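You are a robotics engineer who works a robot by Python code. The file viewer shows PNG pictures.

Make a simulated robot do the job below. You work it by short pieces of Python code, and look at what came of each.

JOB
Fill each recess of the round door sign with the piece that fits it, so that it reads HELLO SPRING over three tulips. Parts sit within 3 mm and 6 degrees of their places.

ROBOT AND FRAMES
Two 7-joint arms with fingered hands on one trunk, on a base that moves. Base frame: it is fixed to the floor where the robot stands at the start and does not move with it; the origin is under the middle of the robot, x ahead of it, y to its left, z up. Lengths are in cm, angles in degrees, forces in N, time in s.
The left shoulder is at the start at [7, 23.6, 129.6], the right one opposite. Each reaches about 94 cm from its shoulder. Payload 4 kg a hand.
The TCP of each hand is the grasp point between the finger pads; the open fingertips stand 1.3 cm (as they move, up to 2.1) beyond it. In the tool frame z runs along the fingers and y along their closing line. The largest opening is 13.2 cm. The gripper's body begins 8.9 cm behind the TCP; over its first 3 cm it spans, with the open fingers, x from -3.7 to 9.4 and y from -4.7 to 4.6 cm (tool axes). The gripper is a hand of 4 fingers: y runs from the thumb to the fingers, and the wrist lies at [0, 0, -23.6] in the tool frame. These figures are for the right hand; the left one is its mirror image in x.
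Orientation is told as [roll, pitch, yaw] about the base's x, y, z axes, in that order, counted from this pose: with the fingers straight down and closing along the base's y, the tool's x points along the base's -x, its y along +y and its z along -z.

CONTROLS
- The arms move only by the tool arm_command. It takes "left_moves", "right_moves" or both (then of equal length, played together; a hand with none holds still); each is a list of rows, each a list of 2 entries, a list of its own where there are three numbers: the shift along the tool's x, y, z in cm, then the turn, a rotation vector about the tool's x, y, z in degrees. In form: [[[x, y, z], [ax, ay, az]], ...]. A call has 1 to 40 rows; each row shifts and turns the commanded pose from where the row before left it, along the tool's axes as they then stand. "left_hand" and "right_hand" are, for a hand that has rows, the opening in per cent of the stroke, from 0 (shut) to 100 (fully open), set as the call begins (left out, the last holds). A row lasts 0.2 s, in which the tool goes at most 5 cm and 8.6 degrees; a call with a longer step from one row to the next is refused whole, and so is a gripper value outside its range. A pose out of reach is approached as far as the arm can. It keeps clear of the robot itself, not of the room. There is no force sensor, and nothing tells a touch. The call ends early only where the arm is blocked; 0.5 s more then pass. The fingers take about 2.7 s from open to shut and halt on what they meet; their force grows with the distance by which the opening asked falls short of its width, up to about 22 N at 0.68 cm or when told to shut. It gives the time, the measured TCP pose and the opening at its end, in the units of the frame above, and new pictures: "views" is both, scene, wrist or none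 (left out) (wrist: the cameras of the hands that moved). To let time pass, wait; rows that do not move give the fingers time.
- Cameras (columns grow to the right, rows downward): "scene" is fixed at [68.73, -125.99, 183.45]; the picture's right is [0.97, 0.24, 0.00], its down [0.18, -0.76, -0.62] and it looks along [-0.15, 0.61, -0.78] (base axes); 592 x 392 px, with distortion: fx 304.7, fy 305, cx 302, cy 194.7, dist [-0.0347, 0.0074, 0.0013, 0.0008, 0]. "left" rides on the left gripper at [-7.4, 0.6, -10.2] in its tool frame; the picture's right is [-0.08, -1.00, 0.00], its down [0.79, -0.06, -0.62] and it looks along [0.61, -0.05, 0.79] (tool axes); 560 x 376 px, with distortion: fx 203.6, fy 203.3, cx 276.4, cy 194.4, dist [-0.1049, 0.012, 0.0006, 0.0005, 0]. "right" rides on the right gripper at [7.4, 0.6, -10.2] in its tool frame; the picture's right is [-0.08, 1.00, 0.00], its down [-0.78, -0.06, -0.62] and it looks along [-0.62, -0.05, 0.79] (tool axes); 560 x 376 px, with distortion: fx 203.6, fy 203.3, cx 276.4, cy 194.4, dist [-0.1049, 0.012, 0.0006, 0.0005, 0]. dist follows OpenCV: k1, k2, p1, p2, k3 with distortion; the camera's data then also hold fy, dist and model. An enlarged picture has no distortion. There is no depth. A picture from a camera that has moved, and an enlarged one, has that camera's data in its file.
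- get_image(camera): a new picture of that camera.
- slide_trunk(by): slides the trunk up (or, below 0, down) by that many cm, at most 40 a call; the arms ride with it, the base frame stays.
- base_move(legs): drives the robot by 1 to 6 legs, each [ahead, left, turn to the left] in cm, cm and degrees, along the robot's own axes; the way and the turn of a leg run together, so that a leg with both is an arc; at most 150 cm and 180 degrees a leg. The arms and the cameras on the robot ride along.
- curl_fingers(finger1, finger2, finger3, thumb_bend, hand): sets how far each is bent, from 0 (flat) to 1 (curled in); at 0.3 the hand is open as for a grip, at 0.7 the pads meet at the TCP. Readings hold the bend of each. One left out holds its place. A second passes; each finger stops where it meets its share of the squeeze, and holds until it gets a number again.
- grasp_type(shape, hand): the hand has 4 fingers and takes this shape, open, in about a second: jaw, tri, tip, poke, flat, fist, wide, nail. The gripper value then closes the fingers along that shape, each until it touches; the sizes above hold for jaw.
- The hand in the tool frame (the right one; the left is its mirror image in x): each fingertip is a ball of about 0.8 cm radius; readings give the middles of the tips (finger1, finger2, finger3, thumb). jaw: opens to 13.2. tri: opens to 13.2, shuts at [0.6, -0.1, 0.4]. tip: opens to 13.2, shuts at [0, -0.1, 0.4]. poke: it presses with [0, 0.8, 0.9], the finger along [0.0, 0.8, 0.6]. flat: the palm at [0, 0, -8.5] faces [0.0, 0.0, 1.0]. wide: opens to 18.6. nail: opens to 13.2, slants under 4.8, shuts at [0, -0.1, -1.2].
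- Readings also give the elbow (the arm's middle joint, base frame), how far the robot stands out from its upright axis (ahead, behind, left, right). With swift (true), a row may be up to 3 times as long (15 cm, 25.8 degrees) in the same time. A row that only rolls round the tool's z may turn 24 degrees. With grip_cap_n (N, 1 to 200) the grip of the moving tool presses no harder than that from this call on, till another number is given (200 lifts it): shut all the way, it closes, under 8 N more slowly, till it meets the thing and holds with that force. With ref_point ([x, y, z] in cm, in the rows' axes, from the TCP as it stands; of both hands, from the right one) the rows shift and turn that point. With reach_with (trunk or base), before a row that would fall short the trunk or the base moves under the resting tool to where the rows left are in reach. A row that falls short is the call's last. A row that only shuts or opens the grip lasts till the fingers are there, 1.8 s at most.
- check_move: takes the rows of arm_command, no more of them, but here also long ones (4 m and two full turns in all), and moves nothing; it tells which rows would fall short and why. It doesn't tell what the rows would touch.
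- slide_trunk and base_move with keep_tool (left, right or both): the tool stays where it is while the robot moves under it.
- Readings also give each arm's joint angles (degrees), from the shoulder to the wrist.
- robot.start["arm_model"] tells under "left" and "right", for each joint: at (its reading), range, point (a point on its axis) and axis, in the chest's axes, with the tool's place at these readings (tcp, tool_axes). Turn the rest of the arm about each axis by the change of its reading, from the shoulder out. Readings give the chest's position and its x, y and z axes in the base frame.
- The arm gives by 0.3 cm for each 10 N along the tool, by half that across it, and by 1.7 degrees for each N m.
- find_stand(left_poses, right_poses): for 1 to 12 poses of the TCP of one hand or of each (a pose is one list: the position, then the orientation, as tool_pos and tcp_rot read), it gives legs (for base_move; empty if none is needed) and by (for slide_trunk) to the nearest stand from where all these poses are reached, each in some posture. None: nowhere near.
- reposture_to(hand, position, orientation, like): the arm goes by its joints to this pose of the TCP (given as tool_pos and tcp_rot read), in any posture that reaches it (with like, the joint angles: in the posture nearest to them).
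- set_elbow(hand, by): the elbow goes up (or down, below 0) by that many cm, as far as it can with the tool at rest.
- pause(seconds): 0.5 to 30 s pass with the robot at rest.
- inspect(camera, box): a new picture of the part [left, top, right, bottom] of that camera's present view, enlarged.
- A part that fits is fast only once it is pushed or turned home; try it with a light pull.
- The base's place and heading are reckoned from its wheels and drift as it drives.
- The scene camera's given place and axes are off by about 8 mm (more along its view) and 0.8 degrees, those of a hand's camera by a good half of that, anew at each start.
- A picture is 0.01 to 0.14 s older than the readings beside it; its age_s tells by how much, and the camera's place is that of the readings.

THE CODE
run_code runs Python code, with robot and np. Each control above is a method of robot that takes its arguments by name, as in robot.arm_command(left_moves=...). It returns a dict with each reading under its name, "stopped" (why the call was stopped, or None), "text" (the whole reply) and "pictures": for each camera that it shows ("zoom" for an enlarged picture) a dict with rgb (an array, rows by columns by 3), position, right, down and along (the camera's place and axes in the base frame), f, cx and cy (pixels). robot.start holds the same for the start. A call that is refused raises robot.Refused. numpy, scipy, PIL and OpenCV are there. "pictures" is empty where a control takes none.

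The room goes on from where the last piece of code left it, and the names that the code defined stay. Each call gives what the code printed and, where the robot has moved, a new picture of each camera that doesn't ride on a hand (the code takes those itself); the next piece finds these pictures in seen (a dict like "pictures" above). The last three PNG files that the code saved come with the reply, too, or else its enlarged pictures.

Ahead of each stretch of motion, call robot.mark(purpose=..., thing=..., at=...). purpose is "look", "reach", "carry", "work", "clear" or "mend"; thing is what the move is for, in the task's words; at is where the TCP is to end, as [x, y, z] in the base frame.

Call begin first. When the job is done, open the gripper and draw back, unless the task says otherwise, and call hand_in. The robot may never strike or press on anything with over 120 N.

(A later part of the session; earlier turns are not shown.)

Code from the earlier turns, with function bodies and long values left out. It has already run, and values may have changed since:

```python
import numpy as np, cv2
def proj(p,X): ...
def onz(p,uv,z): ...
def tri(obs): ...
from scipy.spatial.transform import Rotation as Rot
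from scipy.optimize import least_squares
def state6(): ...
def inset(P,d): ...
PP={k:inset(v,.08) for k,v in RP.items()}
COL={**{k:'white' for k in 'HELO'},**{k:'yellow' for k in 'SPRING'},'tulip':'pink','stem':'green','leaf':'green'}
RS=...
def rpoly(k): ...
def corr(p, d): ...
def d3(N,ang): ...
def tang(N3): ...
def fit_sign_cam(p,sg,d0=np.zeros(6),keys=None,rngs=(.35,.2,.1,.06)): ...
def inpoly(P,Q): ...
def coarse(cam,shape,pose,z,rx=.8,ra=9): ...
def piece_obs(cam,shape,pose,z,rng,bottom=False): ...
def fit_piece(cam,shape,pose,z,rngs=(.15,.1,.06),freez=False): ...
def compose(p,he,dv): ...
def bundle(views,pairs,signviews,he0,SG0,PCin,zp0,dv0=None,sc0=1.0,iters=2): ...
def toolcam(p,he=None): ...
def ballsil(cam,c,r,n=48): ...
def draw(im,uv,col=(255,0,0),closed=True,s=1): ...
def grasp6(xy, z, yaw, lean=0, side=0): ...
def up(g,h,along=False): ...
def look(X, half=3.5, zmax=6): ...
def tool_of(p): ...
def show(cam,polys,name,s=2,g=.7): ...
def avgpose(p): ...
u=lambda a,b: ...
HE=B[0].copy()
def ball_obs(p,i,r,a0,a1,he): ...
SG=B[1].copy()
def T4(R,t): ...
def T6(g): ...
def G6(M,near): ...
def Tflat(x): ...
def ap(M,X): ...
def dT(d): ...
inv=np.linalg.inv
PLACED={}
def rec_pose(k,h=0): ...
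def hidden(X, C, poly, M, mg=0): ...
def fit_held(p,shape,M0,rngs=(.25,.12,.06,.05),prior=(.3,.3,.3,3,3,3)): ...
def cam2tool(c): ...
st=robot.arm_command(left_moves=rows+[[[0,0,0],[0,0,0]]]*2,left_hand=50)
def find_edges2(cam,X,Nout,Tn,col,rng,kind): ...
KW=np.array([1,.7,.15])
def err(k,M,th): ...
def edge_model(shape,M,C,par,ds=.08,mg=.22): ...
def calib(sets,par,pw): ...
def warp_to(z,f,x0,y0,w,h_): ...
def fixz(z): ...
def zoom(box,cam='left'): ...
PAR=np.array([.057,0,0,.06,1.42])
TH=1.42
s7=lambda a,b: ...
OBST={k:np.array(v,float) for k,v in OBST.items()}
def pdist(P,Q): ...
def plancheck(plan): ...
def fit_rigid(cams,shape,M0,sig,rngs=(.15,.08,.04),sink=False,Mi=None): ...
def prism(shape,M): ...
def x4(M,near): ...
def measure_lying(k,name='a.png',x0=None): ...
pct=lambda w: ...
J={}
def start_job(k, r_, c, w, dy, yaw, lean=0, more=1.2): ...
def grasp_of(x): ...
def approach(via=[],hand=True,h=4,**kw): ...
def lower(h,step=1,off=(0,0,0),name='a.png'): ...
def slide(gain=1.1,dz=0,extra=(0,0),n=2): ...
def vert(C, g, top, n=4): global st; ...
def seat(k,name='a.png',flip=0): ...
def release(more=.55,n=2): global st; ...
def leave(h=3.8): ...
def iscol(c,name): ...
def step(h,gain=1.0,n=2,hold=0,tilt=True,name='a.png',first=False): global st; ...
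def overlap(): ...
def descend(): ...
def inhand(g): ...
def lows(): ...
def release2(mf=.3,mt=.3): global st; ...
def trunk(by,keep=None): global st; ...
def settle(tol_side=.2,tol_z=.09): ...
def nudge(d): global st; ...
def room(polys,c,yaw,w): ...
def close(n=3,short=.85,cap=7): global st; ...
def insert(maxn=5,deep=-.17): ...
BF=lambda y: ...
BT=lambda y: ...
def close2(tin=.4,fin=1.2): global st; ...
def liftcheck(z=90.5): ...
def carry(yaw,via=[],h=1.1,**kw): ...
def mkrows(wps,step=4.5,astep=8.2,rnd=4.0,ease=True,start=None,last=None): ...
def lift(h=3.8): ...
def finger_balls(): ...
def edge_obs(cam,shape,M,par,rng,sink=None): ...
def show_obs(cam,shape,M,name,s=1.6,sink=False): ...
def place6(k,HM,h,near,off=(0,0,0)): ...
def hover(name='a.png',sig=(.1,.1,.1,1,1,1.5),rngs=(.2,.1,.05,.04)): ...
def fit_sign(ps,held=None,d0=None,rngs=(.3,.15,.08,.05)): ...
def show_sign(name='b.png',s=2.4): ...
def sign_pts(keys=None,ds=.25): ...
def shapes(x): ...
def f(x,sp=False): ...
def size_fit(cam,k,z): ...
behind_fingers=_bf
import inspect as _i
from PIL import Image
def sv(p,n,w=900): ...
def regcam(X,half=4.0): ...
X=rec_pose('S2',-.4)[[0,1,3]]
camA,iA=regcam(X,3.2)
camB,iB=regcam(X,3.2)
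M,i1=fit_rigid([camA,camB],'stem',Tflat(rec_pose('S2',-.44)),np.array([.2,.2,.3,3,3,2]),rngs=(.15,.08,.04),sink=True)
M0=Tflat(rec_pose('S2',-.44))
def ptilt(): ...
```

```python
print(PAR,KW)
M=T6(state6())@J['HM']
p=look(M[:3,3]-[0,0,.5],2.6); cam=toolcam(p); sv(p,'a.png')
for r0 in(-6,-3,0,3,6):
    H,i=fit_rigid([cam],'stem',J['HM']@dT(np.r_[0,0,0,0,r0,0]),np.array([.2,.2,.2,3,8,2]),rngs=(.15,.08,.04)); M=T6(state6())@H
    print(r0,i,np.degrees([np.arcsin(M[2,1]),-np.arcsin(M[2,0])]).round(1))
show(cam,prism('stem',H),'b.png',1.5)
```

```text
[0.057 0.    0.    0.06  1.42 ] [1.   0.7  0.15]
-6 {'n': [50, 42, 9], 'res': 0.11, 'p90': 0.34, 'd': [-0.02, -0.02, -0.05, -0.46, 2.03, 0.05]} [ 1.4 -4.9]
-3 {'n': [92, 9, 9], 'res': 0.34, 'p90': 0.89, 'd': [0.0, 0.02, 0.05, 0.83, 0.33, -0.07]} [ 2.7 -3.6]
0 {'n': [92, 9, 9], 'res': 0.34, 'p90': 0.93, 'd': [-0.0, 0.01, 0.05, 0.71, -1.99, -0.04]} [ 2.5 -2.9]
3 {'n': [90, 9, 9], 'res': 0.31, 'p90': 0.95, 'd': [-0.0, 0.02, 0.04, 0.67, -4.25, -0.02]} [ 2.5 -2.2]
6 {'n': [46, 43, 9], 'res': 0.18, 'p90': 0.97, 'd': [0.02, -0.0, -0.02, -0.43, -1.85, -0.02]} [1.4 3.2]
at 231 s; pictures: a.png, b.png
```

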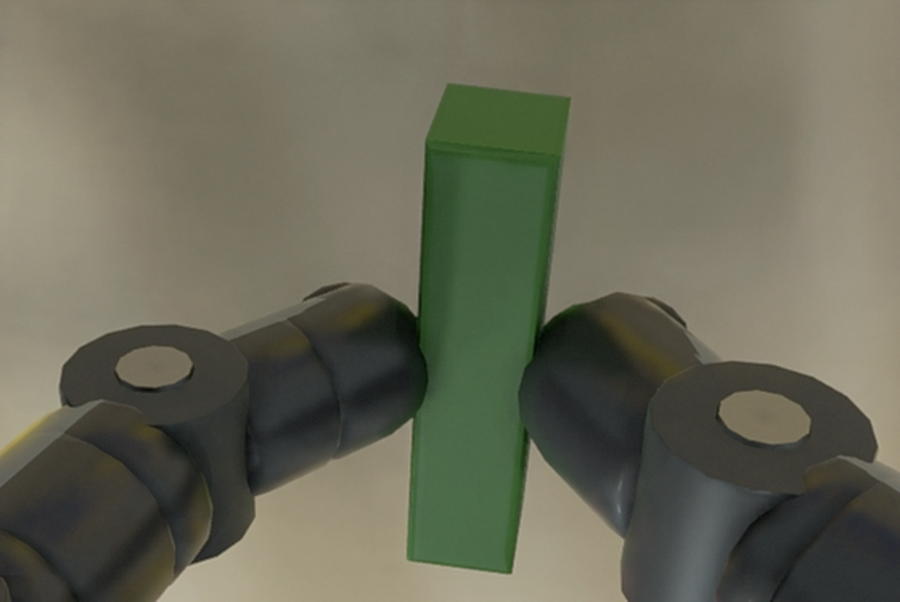

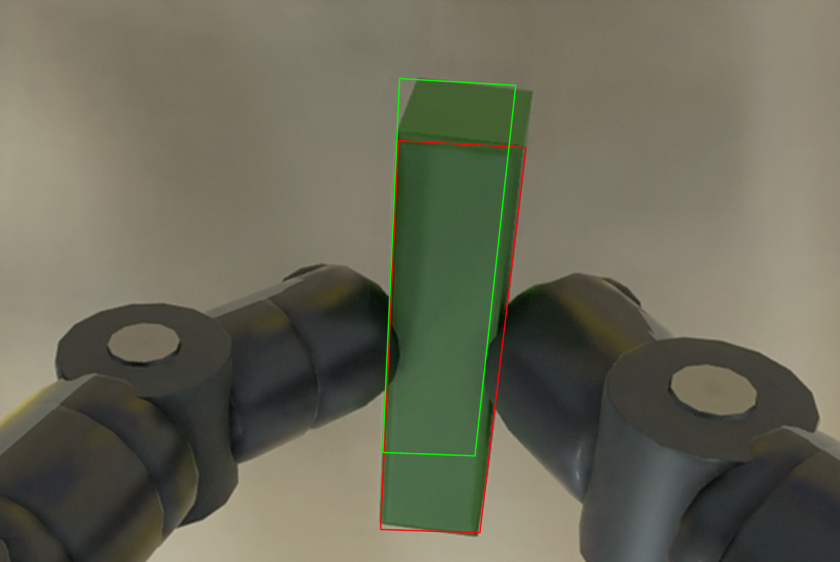

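```python
from scipy.spatial import ConvexHull
_fit_rigid0=globals().get('_fit_rigid0',fit_rigid)
def hull_obs(cam,shape,M,rng,sink):
    P=inset(PP[shape],-.023); n=len(P); V=np.vstack([np.c_[P,np.zeros(n)],np.c_[P,np.full(n,-TH)]]); C=cam['position']
    hv=ConvexHull(proj(cam,ap(M,V))).vertices; X=[];Nw=[];Tw=[];W=[]; cen=ap(M,np.array([[0,0,-TH/2]]))[0]
    for a,b in zip(hv,np.roll(hv,-1)):
        L=np.linalg.norm(V[b]-V[a]); vert=abs(V[b,2]-V[a,2])>1 ; mg=.3 if vert else .15
        s=np.arange(mg,L-mg+1e-6,.07)
        if not len(s): continue
        x=V[a]+(V[b]-V[a])*(s/L)[:,None]; t=M[:3,:3]@(V[b]-V[a])/L; xw=ap(M,x); nn=np.cross(xw[0]-C,t); nn/=np.linalg.norm(nn); nn*=np.sign(nn@(xw[0]-cen))
        X.append(x); Nw.append(np.tile(nn,(len(x),1))); Tw.append(np.tile(t,(len(x),1))); W.append(np.full(len(x),1.6 if vert or L<1.5 else .8))
    X=np.vstack(X);Nw=np.vstack(Nw);Tw=np.vstack(Tw);W=np.concatenate(W); Xw=ap(M,X); use=np.ones(len(X),bool)
    if not cam.get('nofingers'): use&=~behind_fingers(cam,Xw)
    if abs(M[2,3]-SG[3])<8 and np.hypot(*(M[:2,3]-SG[:2]))<20:
        if sink: use&=Xw[:,2]>SG[3]+.12
        for k in PLACED:
            Mk=Tflat(rec_pose(k,-.44))
            if 1<np.linalg.norm(Mk[:2,3]-M[:2,3])<9: use&=~hidden(Xw,C,PP[RS[k][0]],Mk,.2)&~(hidden(Xw+(Xw-C)/np.linalg.norm(Xw-C,axis=1)[:,None]*4,C,PP[RS[k][0]],Mk,.15)&(COL[RS[k][0]]=='green'))
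    uv,ni,ok,_=find_edges2(cam,Xw[use],Nw[use],Tw[use],COL[shape],rng,0)
    return X[use][ok],uv[ok],ni[ok],W[use][ok]
def fit_hull(cams,shape,M0,sig,rngs=(.15,.08,.04),sink=False,Mi=None):
    x=np.zeros(6); sig=np.array(sig,float)
    if Mi is not None: e=inv(M0)@Mi; x=np.r_[e[:3,3],np.degrees(Rot.from_matrix(e[:3,:3]).as_rotvec())]
    for rng in tuple(rngs)+(rngs[-1],):
        D=[(cam,hull_obs(cam,shape,M0@dT(x),rng,sink)) for cam in cams]
        def f(x):
            M=M0@dT(x); return np.concatenate([((proj(cam,ap(M,X))-uv)*ni).sum(1)*1000/cam['f']*w for cam,(X,uv,ni,w) in D]+[np.repeat(x/sig*.5,9)])
        s=least_squares(f,x,loss='soft_l1',f_scale=.6); x=s.x
    n=len(D[0][1][0]); r=abs(s.fun[:n]/D[0][1][3]); J['hobs']=D
    return M0@dT(x),dict(n=[n,0,0],res=round(float(np.median(r)),2),p90=round(float(np.percentile(r,90)),2),d=x.round(2).tolist())
for r0 in(-6,0,6):
    H,i=fit_hull([cam],'stem',J['HM']@dT(np.r_[0,0,0,0,r0,0]),np.array([.2,.2,.2,3,8,2]),rngs=(.2,.15,.08,.04)); M=T6(state6())@H
    print(r0,i,np.degrees([np.arcsin(M[2,1]),-np.arcsin(M[2,0])]).round(1),(ap(inv(H),np.array(st['left_fingertips']))[[1,3],2]+TH).round(2))
show(cam,prism('stem',H),'b.png',1.5)
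for c_ in (camA,camB):
    c_['nofingers']=c_ is camA
    M,i1=fit_hull([c_],'stem',Tflat(rec_pose('S2',-.44)),np.array([.2,.2,.3,3,3,2]),sink=True); print(err('S2',M,TH).round(3),i1)
M,i1=fit_hull([camA,camB],'stem',Tflat(rec_pose('S2',-.44)),np.array([.2,.2,.3,3,3,2]),sink=True); print(err('S2',M,TH).round(3),i1)
```

```text
-6 {'n': [141, 0, 0], 'res': 0.19, 'p90': 0.42, 'd': [-0.03, -0.04, -0.11, -1.48, 1.55, 0.31]} [ 0.3 -5.4] [1.42 1.3 ]
0 {'n': [150, 0, 0], 'res': 0.32, 'p90': 0.91, 'd': [-0.0, 0.01, 0.05, 1.05, -3.05, -0.0]} [ 2.9 -4. ] [1.23 1.16]
6 {'n': [141, 0, 0], 'res': 0.18, 'p90': 0.43, 'd': [-0.01, -0.04, -0.11, -1.44, -10.41, 0.14]} [ 0.4 -5.3] [1.42 1.3 ]
[-0.058  0.197 -0.172  1.925  0.636 -0.032] {'n': [157, 0, 0], 'res': 0.58, 'p90': 1.77, 'd': [-0.04, 0.15, 0.27, 1.93, 0.64, -0.03]}
[-0.038  0.075 -0.293  0.106 -0.204  0.264] {'n': [148, 0, 0], 'res': 0.08, 'p90': 0.17, 'd': [-0.04, 0.07, 0.15, 0.11, -0.2, 0.26]}
[-0.057  0.079 -0.269  2.249  0.554  0.131] {'n': [160, 0, 0], 'res': 0.28, 'p90': 2.03, 'd': [-0.04, 0.02, 0.17, 2.25, 0.55, 0.13]}
at 231 s; pictures: b.png
```

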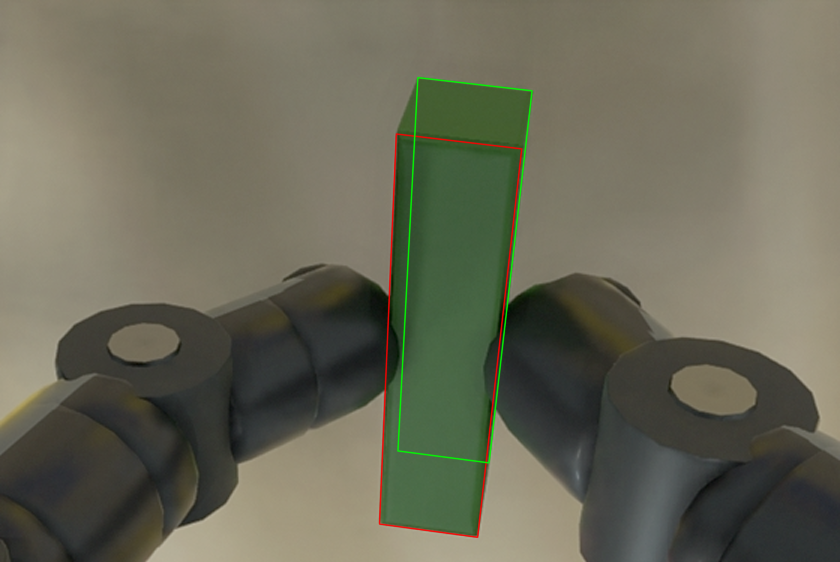

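```python
def fit_rigid(cams,shape,M0,sig,rngs=(.15,.08,.04),sink=False,Mi=None):
    if shape not in('stem','leaf'): return _fit_rigid0(cams,shape,M0,sig,rngs,sink,Mi)
    best=None
    for r0 in((0,-5,5) if sig[4]>=2 else (0,)):
        M,i=fit_hull(cams,shape,M0,np.r_[sig[:4],sig[4]*(2.5 if sig[4]>=2 else 1),sig[5]],rngs,sink,M0@dT(np.r_[0,0,0,0,r0,0]))
        sc=i['res']+.4*i['p90']-.002*i['n'][0]
        if best is None or sc<best[0]: best=(sc,M,i)
    return best[1],best[2]
J['HM']=H
J['tilt']=(5,0)
print(place6('S1',J['HM'],1,177).round(2))
e=carry(177,via=[[66,0,90.8,115,0,0]],h=1.1)
```

```text
[ 64.01  23.78  88.21 177.22  -7.08  -5.15]
t 234.4 pos [64.16, 23.91, 88.2] rot [6.9, 5.6, 177.0] w 10.19 q [54.6, 107.6, -128.2, 105.5, -9.9, 0.0, 18.0] elb [52.99, 30.31, 146.24] chest 143.18 
 held {'n': [139, 0, 0], 'res': 0.34, 'p90': 0.81, 'd': [-0.01, 0.01, 0.02, 0.28, -0.35, 0.06]} 
 sign {'n': [254, 976], 'res': [0.17, 0.15], 'd': [-0.08, -0.06, -0.17, 0.01, 0.1, -0.01]}
 FOOT u,v,h [-0.224 -0.     1.124] tilts,turn [ 4.85  0.36 -0.41] foot low/high [0.91 1.34] tips over sign [4.25 1.71 4.88 1.42]
at 234 s; pictures: scene, a.png
```

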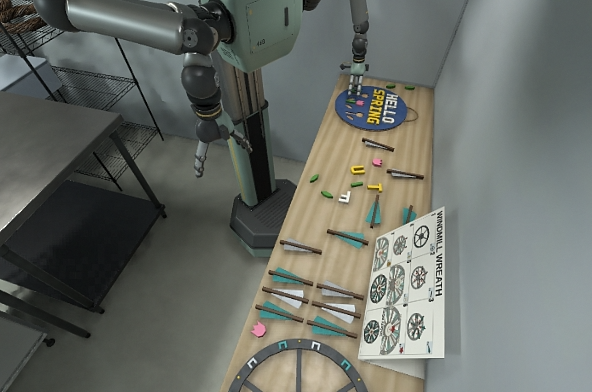

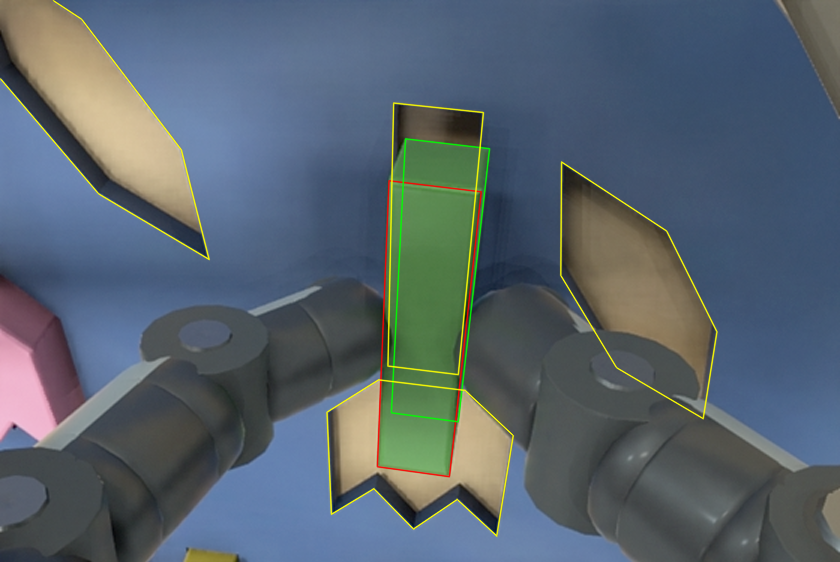

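```python
e=step(.38,gain=.85,first=True,hold=1)
```

```text
t 236.3 pos [64.3, 23.67, 87.47] rot [7.0, 5.7, 177.5] w 10.19 q [54.5, 105.0, -130.3, 104.2, -7.4, -0.5, 19.6] elb [54.23, 29.97, 145.77] chest 143.72 
 held {'n': [139, 0, 0], 'res': 0.35, 'p90': 0.78, 'd': [-0.0, 0.0, -0.0, 0.0, 0.0, -0.0]} 
 sign {'n': [228, 891], 'res': [0.14, 0.15], 'd': [0.0, -0.09, -0.07, 0.06, 0.21, 0.02]}
 FOOT u,v,h [ 0.08  -0.012  0.36 ] tilts,turn [4.78 0.35 0.05] foot low/high [0.15 0.57] tips over sign [3.5  0.95 4.12 0.66]
 cmd [-0.013 -0.181 -0.746  0.406 -0.347 -0.186] did [-0.025 -0.304 -0.763  0.472  0.016  0.006] worst overlap 0.017
at 236 s; pictures: scene, a.png
```

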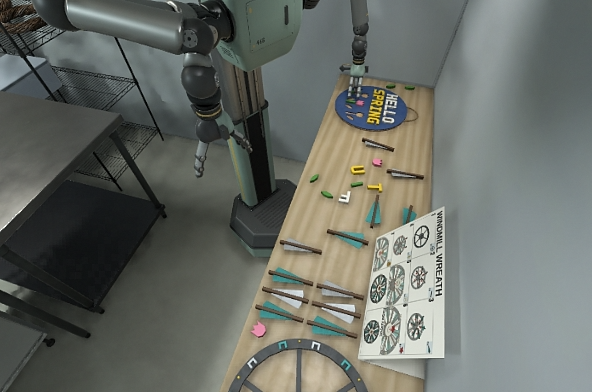

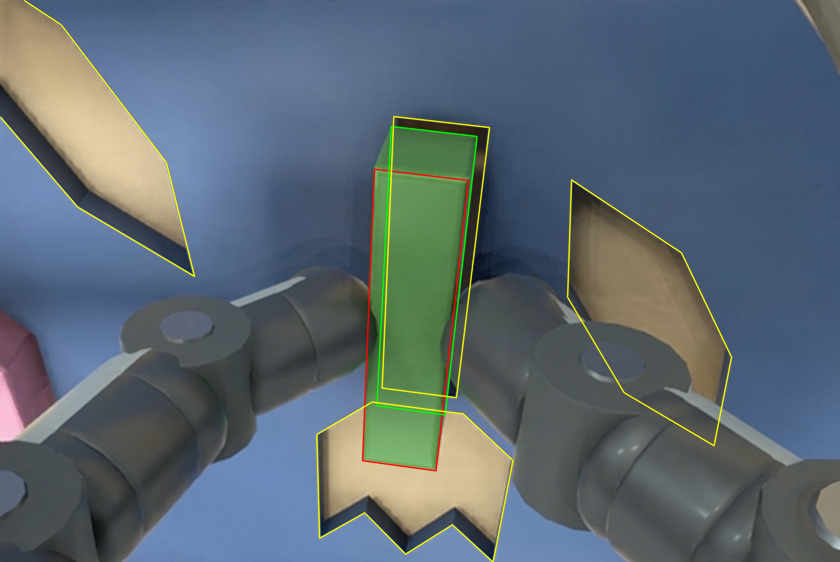

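```python
e=step(.06,gain=.9,n=1,hold=1,tilt=False,first=True)
if overlap()<-.015 and lows()[0]<-.06: release2(.3,.3)
```

```text
t 237.0 pos [64.22, 23.67, 87.26] rot [7.0, 5.6, 177.6] w 10.19 q [54.5, 104.3, -130.8, 103.6, -6.8, -0.4, 19.9] elb [54.2, 29.87, 145.76] chest 143.72 
 held {'n': [139, 0, 0], 'res': 0.42, 'p90': 2.19, 'd': [-0.0, 0.0, -0.0, 0.0, 0.0, 0.0]} 
 sign {'n': [222, 924], 'res': [0.14, 0.15], 'd': [-0.05, -0.02, -0.25, 0.01, 0.04, -0.01]}
 FOOT u,v,h [0.001 0.025 0.052] tilts,turn [4.74 0.37 0.08] foot low/high [-0.16  0.26] tips over sign [3.19 0.64 3.8  0.35]
 cmd [ 0.014  0.072 -0.3   -0.054 -0.005  0.007] did [ 0.041  0.077 -0.308  0.024  0.025  0.039] worst overlap -0.047
tips [[0.02, 1.39, 0.54], [-0.01, -1.2, 0.35]] -> 1.88 -1.68
t 237.9 pos [64.21, 23.67, 87.3] rot [7.0, 5.7, 177.5] w 10.7 q [54.5, 104.4, -130.7, 103.7, -6.9, -0.4, 19.9] elb [54.6, 29.71, 145.98] chest 143.72 
[[-0.01, 1.85, 0.61], [0.02, -1.77, 0.3]]
 seat S1 [ 0.048 -0.063 -0.371] [-0.18 -0.33  0.27] foot heights -0.38 -0.36 {'n': [99, 0, 0], 'res': 0.18, 'p90': 0.61, 'd': [0.04, -0.06, -0.37, -0.18, -0.33, 0.27]} {'n': [179, 916], 'res': [0.15, 0.15], 'd': [-0.05, -0.03, -0.25, -0.02, 0.05, -0.02]}
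SEATED
at 238 s; pictures: scene, a.png
```

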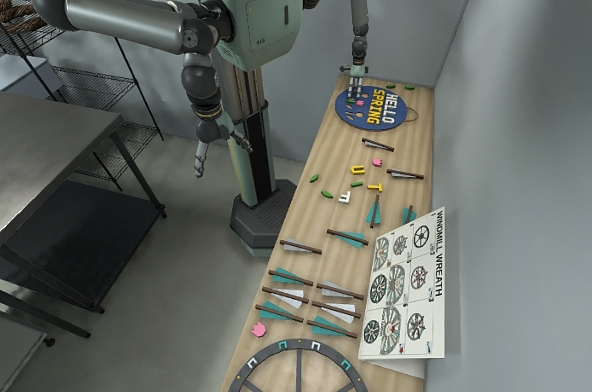

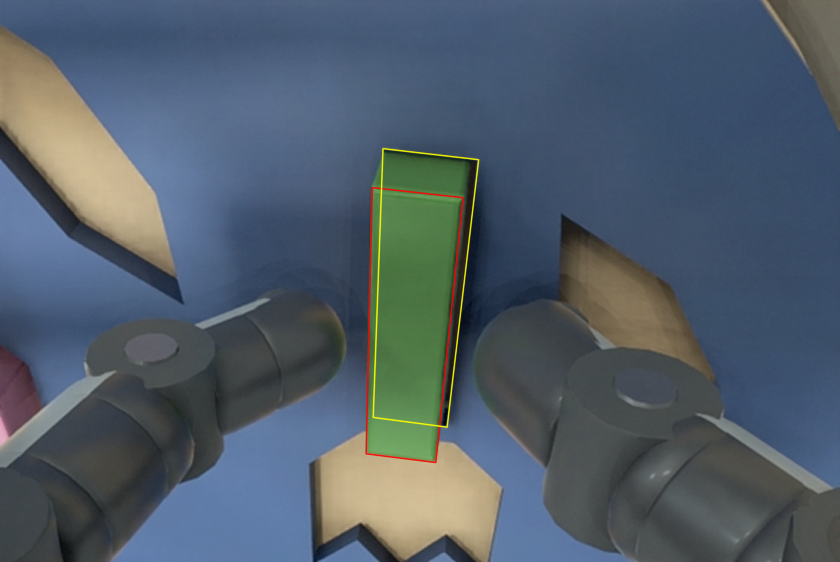

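```python
HG=1.45
plancheck([('Ta','T1',(0,-.1),3.6,180),('Sc','S3',(0,0),1.19,180)])
start_job('Ta','T1',(0,-.1),3.58,180,179)
approach(via=[leave(4),[72,-2,91.3,178,0,0]],rnd=2.5)
```

```text
Ta T1 yaw 179 177 pick [('b2', 4.05), ('b1', 4.98), ('T', 1.29)] place [('S1', 2.51), ('S1', 2.46), ('T2', -1.94)]
Sc S3 yaw 208 177 pick [('T', 2.62), ('U', 2.53), ('b4', -0.42)] place [('T2', 8.27), ('T2', 4.39), ('G', 6.36)]
t 242.0 pos [79.88, -25.53, 89.84] rot [0.0, -0.2, 179.3] w 4.72 q [67.2, 39.6, -95.5, 85.3, -68.0, -15.6, 74.3] elb [74.98, 0.46, 131.98] chest 143.56 
piece Ta [ 79.87 -25.83  -0.99  85.43] {'n': [112, 39, 15], 'res': 0.31, 'p90': 0.61, 'd': [0.01, -0.05, 0.04, -0.0, 0.02, 0.22]} tool [ 79.86 -25.57  89.92 179.29  -0.05   0.22]
move [-0.09 -0.3  -4.02 -0.28  0.05 -0.22] bend [0.01, 0.56, 0.01, 0.56]
at 242 s; pictures: scene, a.png
```

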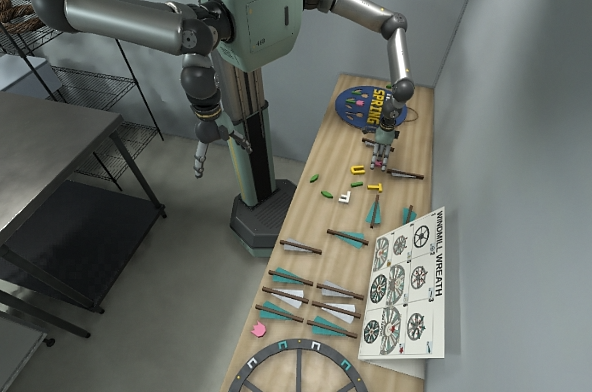

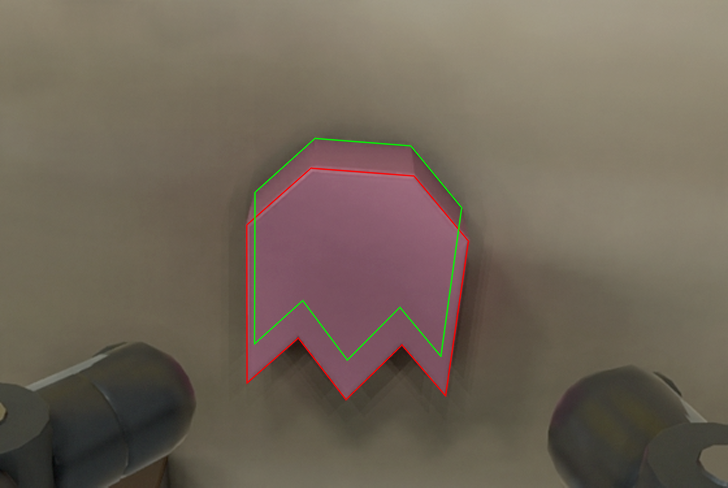

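```python
descend(); settle()
close2()
liftcheck(); ptilt()
```

```text
t 243.2 pos [79.79, -25.91, 85.8] rot [0.0, -0.2, 179.3] w 4.72 q [63.6, 36.6, -96.6, 79.0, -63.4, -16.2, 70.5] elb [74.12, -0.82, 130.03] chest 143.56 
piece Ta [ 79.88 -25.89  -0.91  85.3 ] {'n': [112, 37, 27], 'res': 0.31, 'p90': 0.84, 'd': [-0.01, 0.02, -0.09, -0.01, 0.02, -0.01]} tool [ 79.8  -25.94  85.75 179.3   -0.01   0.19]
left to go [-0.02  0.02  0.03 -0.21  0.01 -0.19]
t 244.5 pos [79.79, -25.91, 85.82] rot [0.1, -0.2, 179.3] w 11.78 q [63.6, 36.6, -96.6, 79.1, -63.4, -16.2, 70.5] elb [74.17, -1.04, 130.14] chest 143.56 
[[0.03, 2.6, 0.59], [-0.01, -2.53, 0.35]]
in hand {'n': [85, 39, 39], 'res': 0.37, 'p90': 0.83, 'd': [0.15, 0.02, -0.02, -0.13, 0.0, 0.25]} ball middles over foot [1.29 1.53] gap 3.39 [0.0, 0.59, 0.0, 0.61]
t 245.5 pos [79.78, -25.96, 90.62] rot [0.1, -0.1, 179.4] w 11.61 q [68.6, 39.7, -96.0, 86.7, -68.8, -15.1, 75.8] elb [75.2, 0.27, 132.6] chest 143.26 
lifted {'n': [80, 39, 39], 'res': 0.37, 'p90': 0.59, 'd': [0.17, -0.01, -0.03, -0.11, 1.11, 0.06]}
tilt of piece about its u, v [-0.1  1. ] ball middles over foot [1.31 1.37]
at 245 s; pictures: scene, b.png
```

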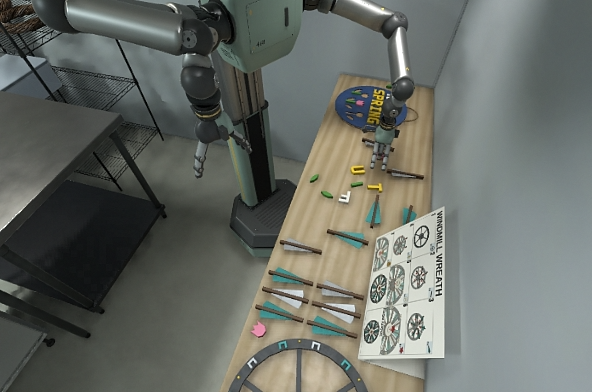

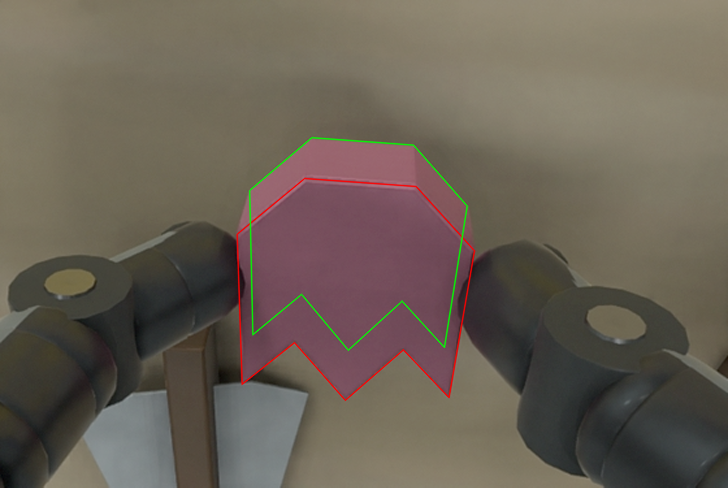

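```python
J['tilt']=(4,0)
e=carry(177,via=[[73,-2,90.8,178,0,0]],h=1.25)
```

```text
t 249.4 pos [69.29, 23.47, 88.42] rot [1.2, 4.2, 177.4] w 11.61 q [50.6, 102.7, -116.2, 103.5, -20.4, -4.8, 24.2] elb [55.95, 29.16, 145.44] chest 143.39 
 held {'n': [81, 39, 39], 'res': 0.33, 'p90': 1.19, 'd': [-0.0, 0.03, -0.07, 0.13, -0.28, -0.22]} 
 sign {'n': [150, 870], 'res': [0.19, 0.14], 'd': [-0.02, -0.01, -0.04, 0.04, 0.05, 0.05]}
 FOOT u,v,h [0.145 0.188 1.081] tilts,turn [ 4.23 -0.32 -0.24] foot low/high [0.94 1.24] tips over sign [3.69 1.65 3.89 1.54]
at 249 s; pictures: scene, a.png
```

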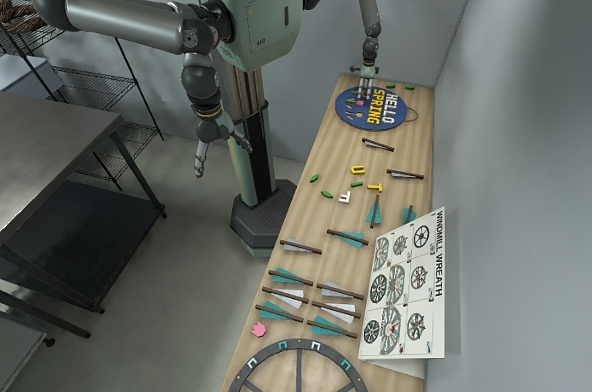

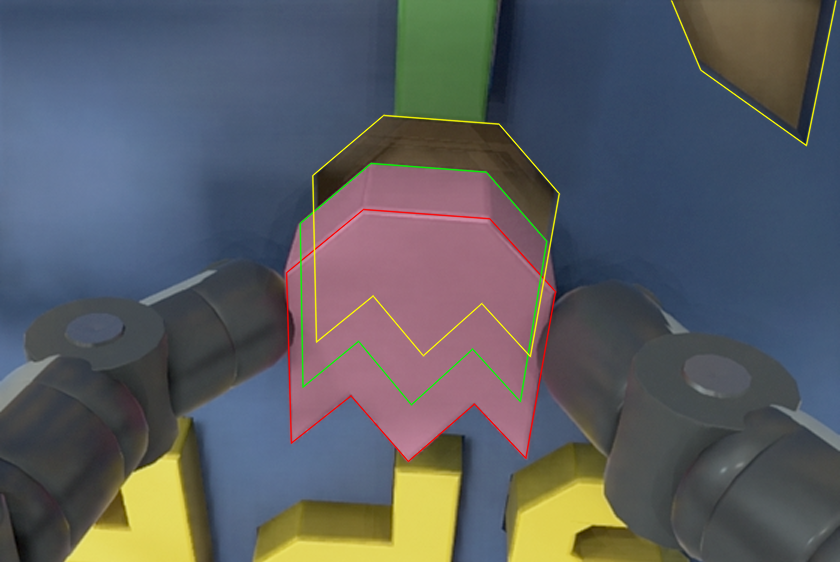

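```python
e=step(.32,gain=.75,first=True,hold=1)
```

```text
t 250.3 pos [69.1, 23.65, 87.71] rot [0.9, 3.9, 177.3] w 11.61 q [50.1, 101.3, -117.0, 102.3, -19.5, -5.0, 24.5] elb [56.45, 28.97, 145.0] chest 143.39 
 held {'n': [81, 29, 39], 'res': 0.42, 'p90': 1.03, 'd': [-0.0, 0.01, -0.01, 0.04, 0.03, -0.1]} 
 sign {'n': [125, 848], 'res': [0.16, 0.16], 'd': [-0.05, -0.12, -0.26, -0.02, 0.02, 0.07]}
 FOOT u,v,h [-0.133  0.071  0.264] tilts,turn [ 4.01  0.18 -0.39] foot low/high [0.13 0.42] tips over sign [2.81 0.82 2.99 0.76]
 cmd [-0.132  0.106 -0.759  0.244  0.339  0.214] did [-0.105  0.265 -0.802 -0.051  0.486  0.242] worst overlap 0.067
at 250 s; pictures: scene, a.png
```

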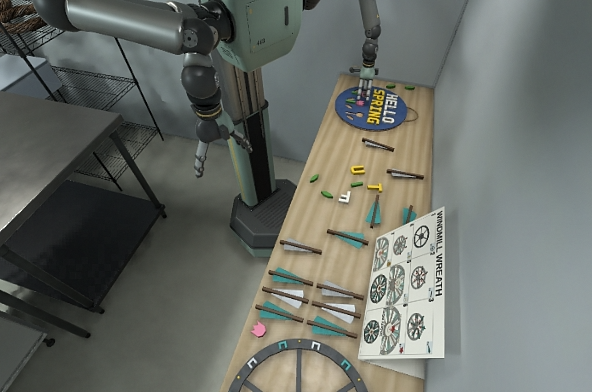

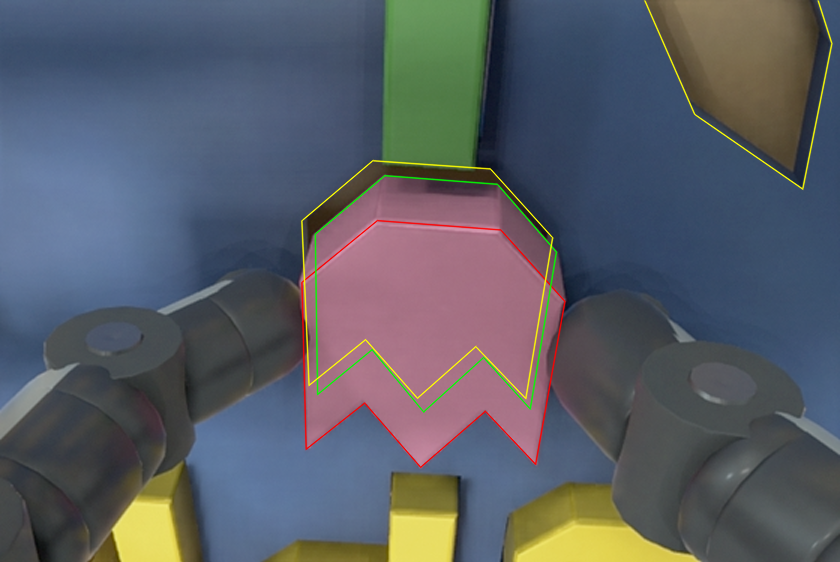

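```python
e=step(-.02,gain=.9,n=1,hold=1,tilt=False,first=True)
if overlap()<-.015 and lows()[0]<-.06: release2(.3,.3)
```

```text
t 251.2 pos [69.15, 23.53, 87.43] rot [0.8, 3.9, 177.8] w 11.61 q [50.1, 100.9, -117.2, 102.3, -19.3, -5.3, 25.3] elb [56.75, 29.12, 145.17] chest 143.39 
 held {'n': [81, 31, 39], 'res': 0.27, 'p90': 0.9, 'd': [-0.0, -0.01, 0.01, 0.06, -0.09, -0.04]} 
 sign {'n': [114, 803], 'res': [0.16, 0.14], 'd': [-0.1, -0.03, -0.09, -0.05, 0.01, 0.12]}
 FOOT u,v,h [0.029 0.019 0.081] tilts,turn [4.04 0.14 0.09] foot low/high [-0.05  0.24] tips over sign [2.62 0.63 2.8  0.57]
 cmd [-0.071 -0.118 -0.284  0.391  0.026 -0.006] did [-0.053 -0.163 -0.19   0.524  0.056  0.014] worst overlap -0.042
at 251 s; pictures: scene, a.png
```

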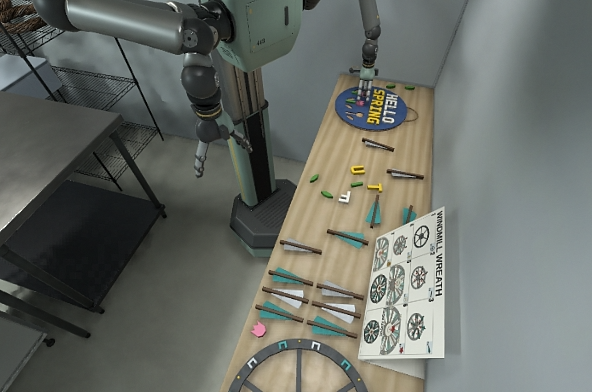

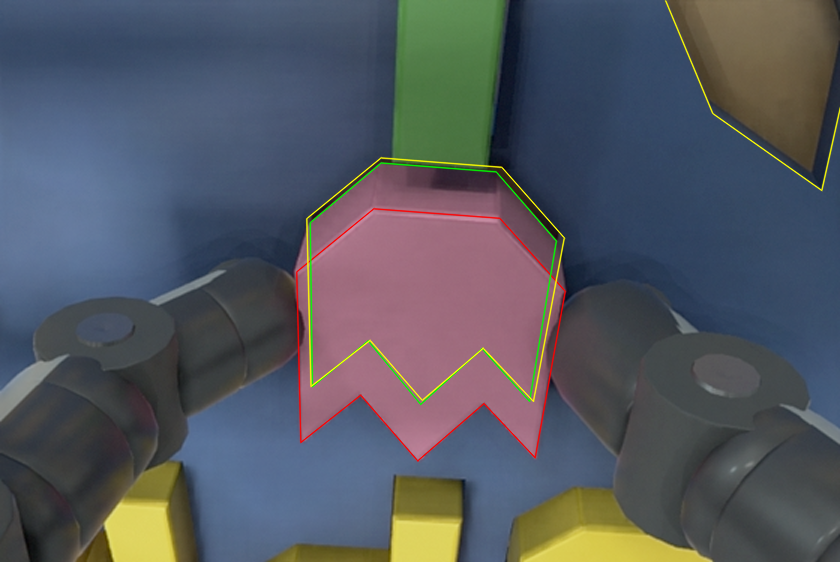

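```python
e=nudge([-.01,.015,-.2,0])
if overlap()<-.005 and lows()[0]<-.08: release2(.3,.3)
```

```text
t 251.7 pos [69.16, 23.61, 87.24] rot [0.8, 3.9, 177.8] w 11.61 q [49.9, 100.5, -117.5, 101.9, -18.9, -5.2, 25.4] elb [56.93, 28.7, 144.7] chest 143.39 
 held {'n': [81, 0, 39], 'res': 0.31, 'p90': 0.54, 'd': [0.0, 0.0, -0.0, 0.16, -0.03, -0.03]} 
 sign {'n': [117, 761], 'res': [0.18, 0.15], 'd': [0.05, -0.06, -0.12, -0.12, 0.05, -0.01]}
 FOOT u,v,h [ 0.03   0.015 -0.163] tilts,turn [4.17 0.07 0.04] foot low/high [-0.3 -0. ] tips over sign [2.39 0.39 2.56 0.33]
 cmd [-0.01   0.015 -0.2    0.     0.     0.   ] did [-0.01   0.006 -0.24  -0.011 -0.033  0.032] worst overlap -0.042 [-0.3 -0. ]
tips [[-0.02, 2.75, 0.65], [0.06, -2.28, 0.49]] -> 3.21 -2.74
t 252.7 pos [69.16, 23.62, 87.26] rot [0.8, 3.9, 177.8] w 12.13 q [49.9, 100.5, -117.5, 101.9, -18.9, -5.2, 25.4] elb [56.93, 28.7, 144.7] chest 143.39 
[[0.04, 3.37, 0.48], [-0.02, -2.74, 0.38]]
 seat T1 [ 0.029 -0.018 -0.45 ] [ 0.1  -0.1   0.37] foot heights -0.46 -0.44 {'n': [112, 0, 39], 'res': 0.2, 'p90': 0.53, 'd': [0.03, -0.02, -0.01, 0.1, -0.1, 0.37]} {'n': [122, 842], 'res': [0.15, 0.14], 'd': [0.05, -0.06, -0.11, -0.11, 0.05, -0.01]}
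SEATED
at 253 s; pictures: scene, a.png
```

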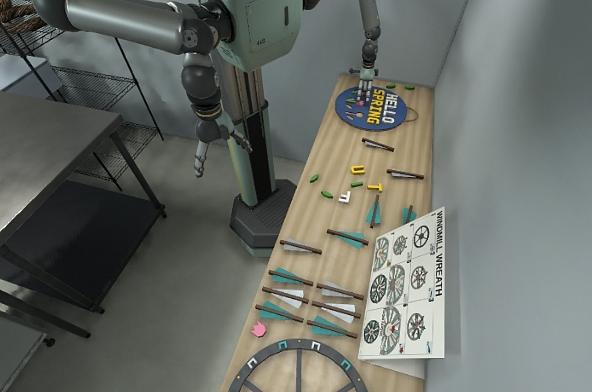

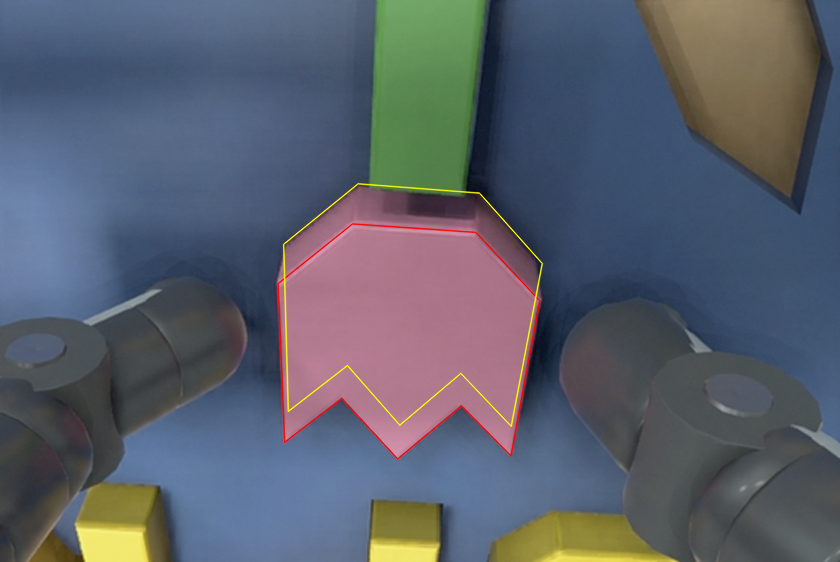

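```python
lift()
HG=1.39
start_job('Sc','S3',(0,0),1.19,180,208); J['side']=-1.2
approach(via=[[72,-2,91.3,188,0,0]],rnd=10)
p=robot.get_image(camera='left')['pictures']['left']; Image.fromarray(p['rgb']).resize((1120,752),Image.LANCZOS).save('b.png'); pL=p
print(OBST['b4'].round(1)); print(ap(T6(grasp_of(J['x'])),np.array(st['left_fingertips'])).round(2))
```

```text
t 253.8 pos [68.94, 23.63, 90.98] rot [0.8, 3.9, 177.8] w 12.12 q [50.1, 106.8, -112.1, 107.0, -24.8, -5.2, 24.1] elb [54.47, 29.67, 147.22] chest 143.39 
t 258.6 pos [72.52, -40.68, 89.83] rot [1.1, 0.2, -152.4] w 2.59 q [66.2, 17.1, -93.1, 73.9, -72.4, -19.7, 113.4] elb [72.51, -13.03, 129.71] chest 143.38 
piece Sc [ 72.69 -40.64  27.67  85.39] {'n': [182, 0, 0], 'res': 0.69, 'p90': 2.31, 'd': [0.0, 0.0, 0.0, 0.0, 0.0, 0.0]} tool [ 72.55 -40.6   89.81 207.64  -0.83  -0.67]
move [ 0.15 -0.06 -4.01  0.03 -0.23  0.11] bend [0.0, 0.63, 0.0, 0.62]
[[ 82.3 -45. ]
 [ 80.7 -45. ]
 [ 78.  -58. ]
 [ 81.  -61.5]
 [ 84.5 -58. ]]
[[ 75.45 -50.76  87.23]
 [ 73.7  -42.37  85.33]
 [ 79.53 -48.61  87.26]
 [ 71.64 -38.6   85.39]]
at 259 s; pictures: scene, a.png, b.png
```

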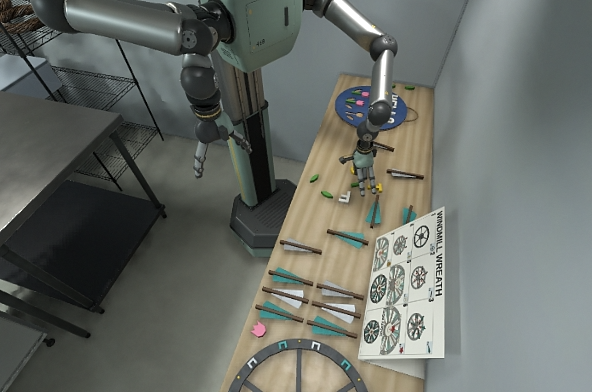

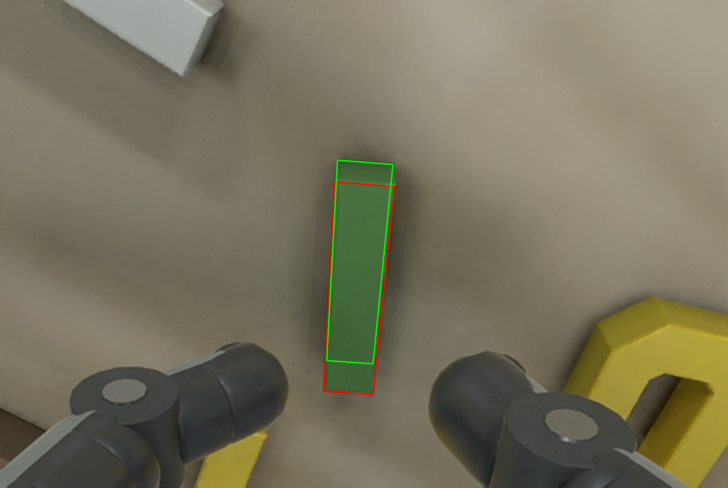

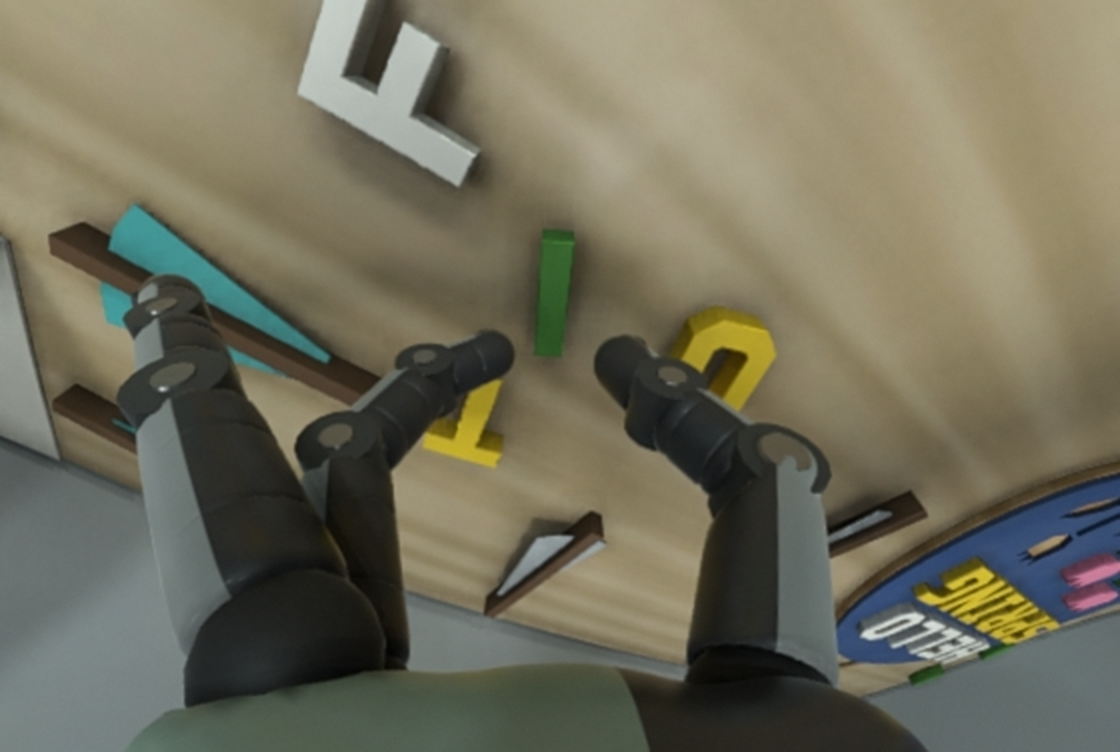

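```python
src=_i.getsource(fit_hull).replace("    for rng in tuple(rngs)+(rngs[-1],):\n","    for rng in tuple(rngs)+(rngs[-1],):\n        if np.linalg.norm(x)<1e-3: x=np.zeros(6)\n")
exec(src)
J['x'],J['T'],J['i']=measure_lying('Sc')
zs=zoom([350,180,400,235],'scene'); sv(zs,'b.png',800); print(zs['rgb'].shape)
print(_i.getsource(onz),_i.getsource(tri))
c=corr(pL,HE)
for uv in [(135,205),(331,360),(110,235),(50,237),(85,223),(375,378)]:
    print(uv,[onz(c,np.array(uv)/2-.25,z).round(1).tolist() for z in(85,86,87)])
```

```text
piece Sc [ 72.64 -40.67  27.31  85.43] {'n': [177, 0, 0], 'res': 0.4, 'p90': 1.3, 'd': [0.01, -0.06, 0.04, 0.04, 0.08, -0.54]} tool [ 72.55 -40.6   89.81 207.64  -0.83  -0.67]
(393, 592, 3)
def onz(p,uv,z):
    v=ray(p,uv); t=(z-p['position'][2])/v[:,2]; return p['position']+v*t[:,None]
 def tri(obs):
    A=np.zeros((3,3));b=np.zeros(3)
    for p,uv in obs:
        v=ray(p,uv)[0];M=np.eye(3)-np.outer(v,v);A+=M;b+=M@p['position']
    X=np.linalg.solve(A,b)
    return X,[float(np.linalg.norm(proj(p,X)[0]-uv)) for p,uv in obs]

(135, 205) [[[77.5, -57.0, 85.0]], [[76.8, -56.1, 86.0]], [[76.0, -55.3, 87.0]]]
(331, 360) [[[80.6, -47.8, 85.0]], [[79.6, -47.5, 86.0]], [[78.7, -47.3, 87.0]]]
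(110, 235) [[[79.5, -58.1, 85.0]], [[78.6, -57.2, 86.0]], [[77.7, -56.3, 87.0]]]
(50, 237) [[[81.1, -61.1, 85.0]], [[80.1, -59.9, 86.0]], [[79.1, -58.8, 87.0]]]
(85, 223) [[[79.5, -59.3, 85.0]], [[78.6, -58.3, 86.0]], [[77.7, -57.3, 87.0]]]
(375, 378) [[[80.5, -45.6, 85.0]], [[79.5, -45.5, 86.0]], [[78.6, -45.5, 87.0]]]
at 259 s; pictures: a.png, b.png
```

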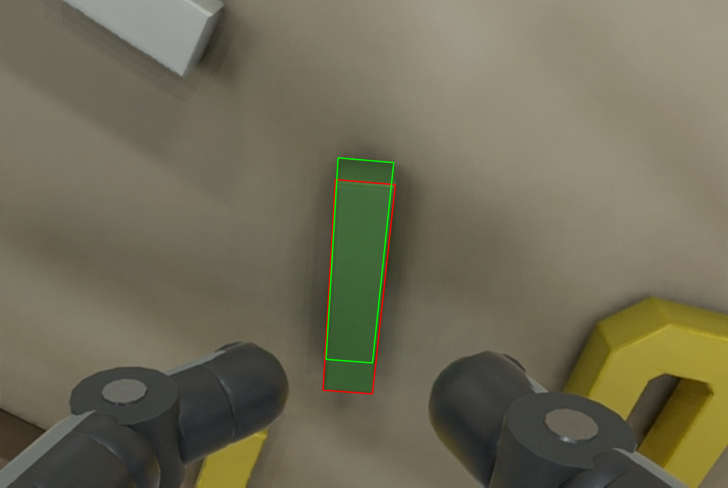

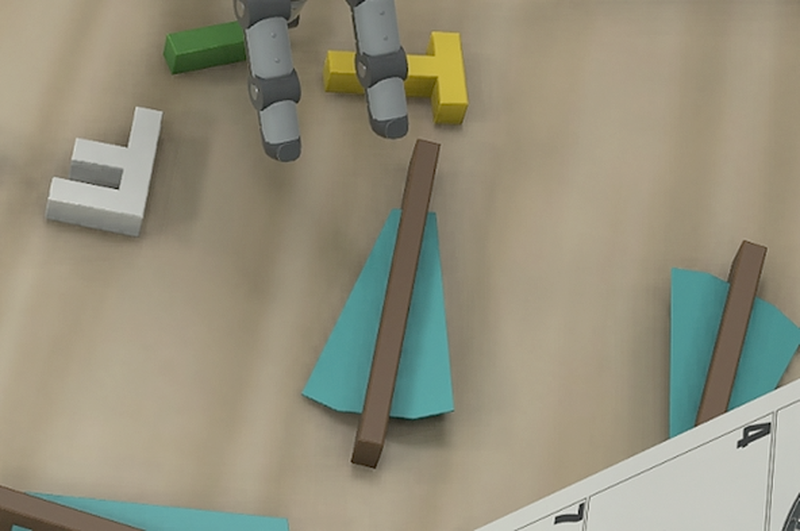

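```python
descend(); settle()
close2(.4,.9)
liftcheck(); ptilt()
```

```text
t 259.8 pos [72.75, -40.84, 85.88] rot [1.3, 0.2, -152.8] w 2.59 q [63.9, 14.8, -96.3, 67.5, -66.5, -18.8, 108.7] elb [71.28, -13.97, 127.65] chest 143.53 
piece Sc [ 72.68 -40.69  27.28  85.39] {'n': [174, 0, 0], 'res': 0.56, 'p90': 2.6, 'd': [0.0, -0.04, -0.0, 0.2, -0.03, -0.19]} tool [ 72.74 -40.86  85.86 207.17  -1.13  -0.71]
left to go [-0.05  0.16 -0.06  0.11  0.07  0.16]
t 261.1 pos [72.76, -40.84, 85.89] rot [1.4, 0.2, -152.8] w 10.86 q [63.9, 14.8, -96.3, 67.5, -66.4, -18.9, 108.7] elb [71.28, -13.97, 127.65] chest 143.53 
[[0.04, 1.17, 0.43], [-0.08, -1.54, 0.4]]
in hand {'n': [128, 0, 0], 'res': 0.53, 'p90': 2.31, 'd': [0.13, 0.02, -0.11, 2.19, -0.32, 0.63]} ball middles over foot [1.59 1.57] gap 0.97 [0.0, 0.68, 0.0, 0.67]
t 262.3 pos [72.77, -40.75, 90.55] rot [1.4, 0.2, -152.8] w 10.82 q [67.0, 17.4, -93.2, 74.8, -72.6, -19.2, 113.5] elb [72.53, -12.99, 130.38] chest 143.53 
lifted {'n': [145, 0, 0], 'res': 0.14, 'p90': 0.31, 'd': [0.01, -0.04, 0.16, -4.21, -1.23, -0.14]}
tilt of piece about its u, v [-1.9 -1.6] ball middles over foot [1.4  1.46]
at 262 s; pictures: scene, b.png
```

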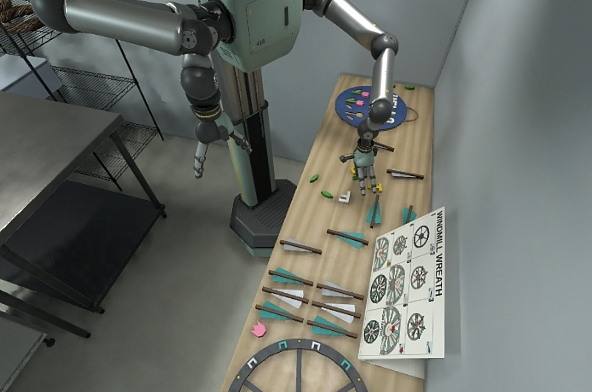

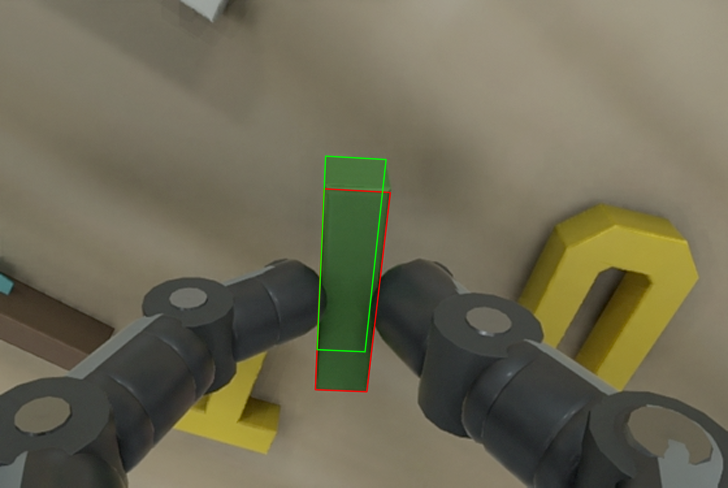

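```python
J['tilt']=(5,0)
e=carry(177,via=[[68,-12,90.8,190,0,0]],h=1.1)
```

```text
t 266.2 pos [63.27, 5.9, 88.19] rot [0.1, 6.7, 177.2] w 10.77 q [44.9, 90.8, -110.4, 125.7, -23.1, -36.1, 41.2] elb [60.87, 26.6, 140.81] chest 143.36 
 held {'n': [144, 0, 0], 'res': 0.13, 'p90': 0.59, 'd': [0.0, 0.02, -0.07, 0.51, 0.25, -0.1]} 
 sign {'n': [235, 1001], 'res': [0.13, 0.13], 'd': [-0.09, -0.08, -0.06, -0.08, -0.04, -0.01]}
 FOOT u,v,h [-0.013 -0.124  0.897] tilts,turn [ 5.03 -0.03  0.27] foot low/high [0.68 1.11] tips over sign [3.17 1.57 3.64 1.45]
at 266 s; pictures: scene, a.png
```

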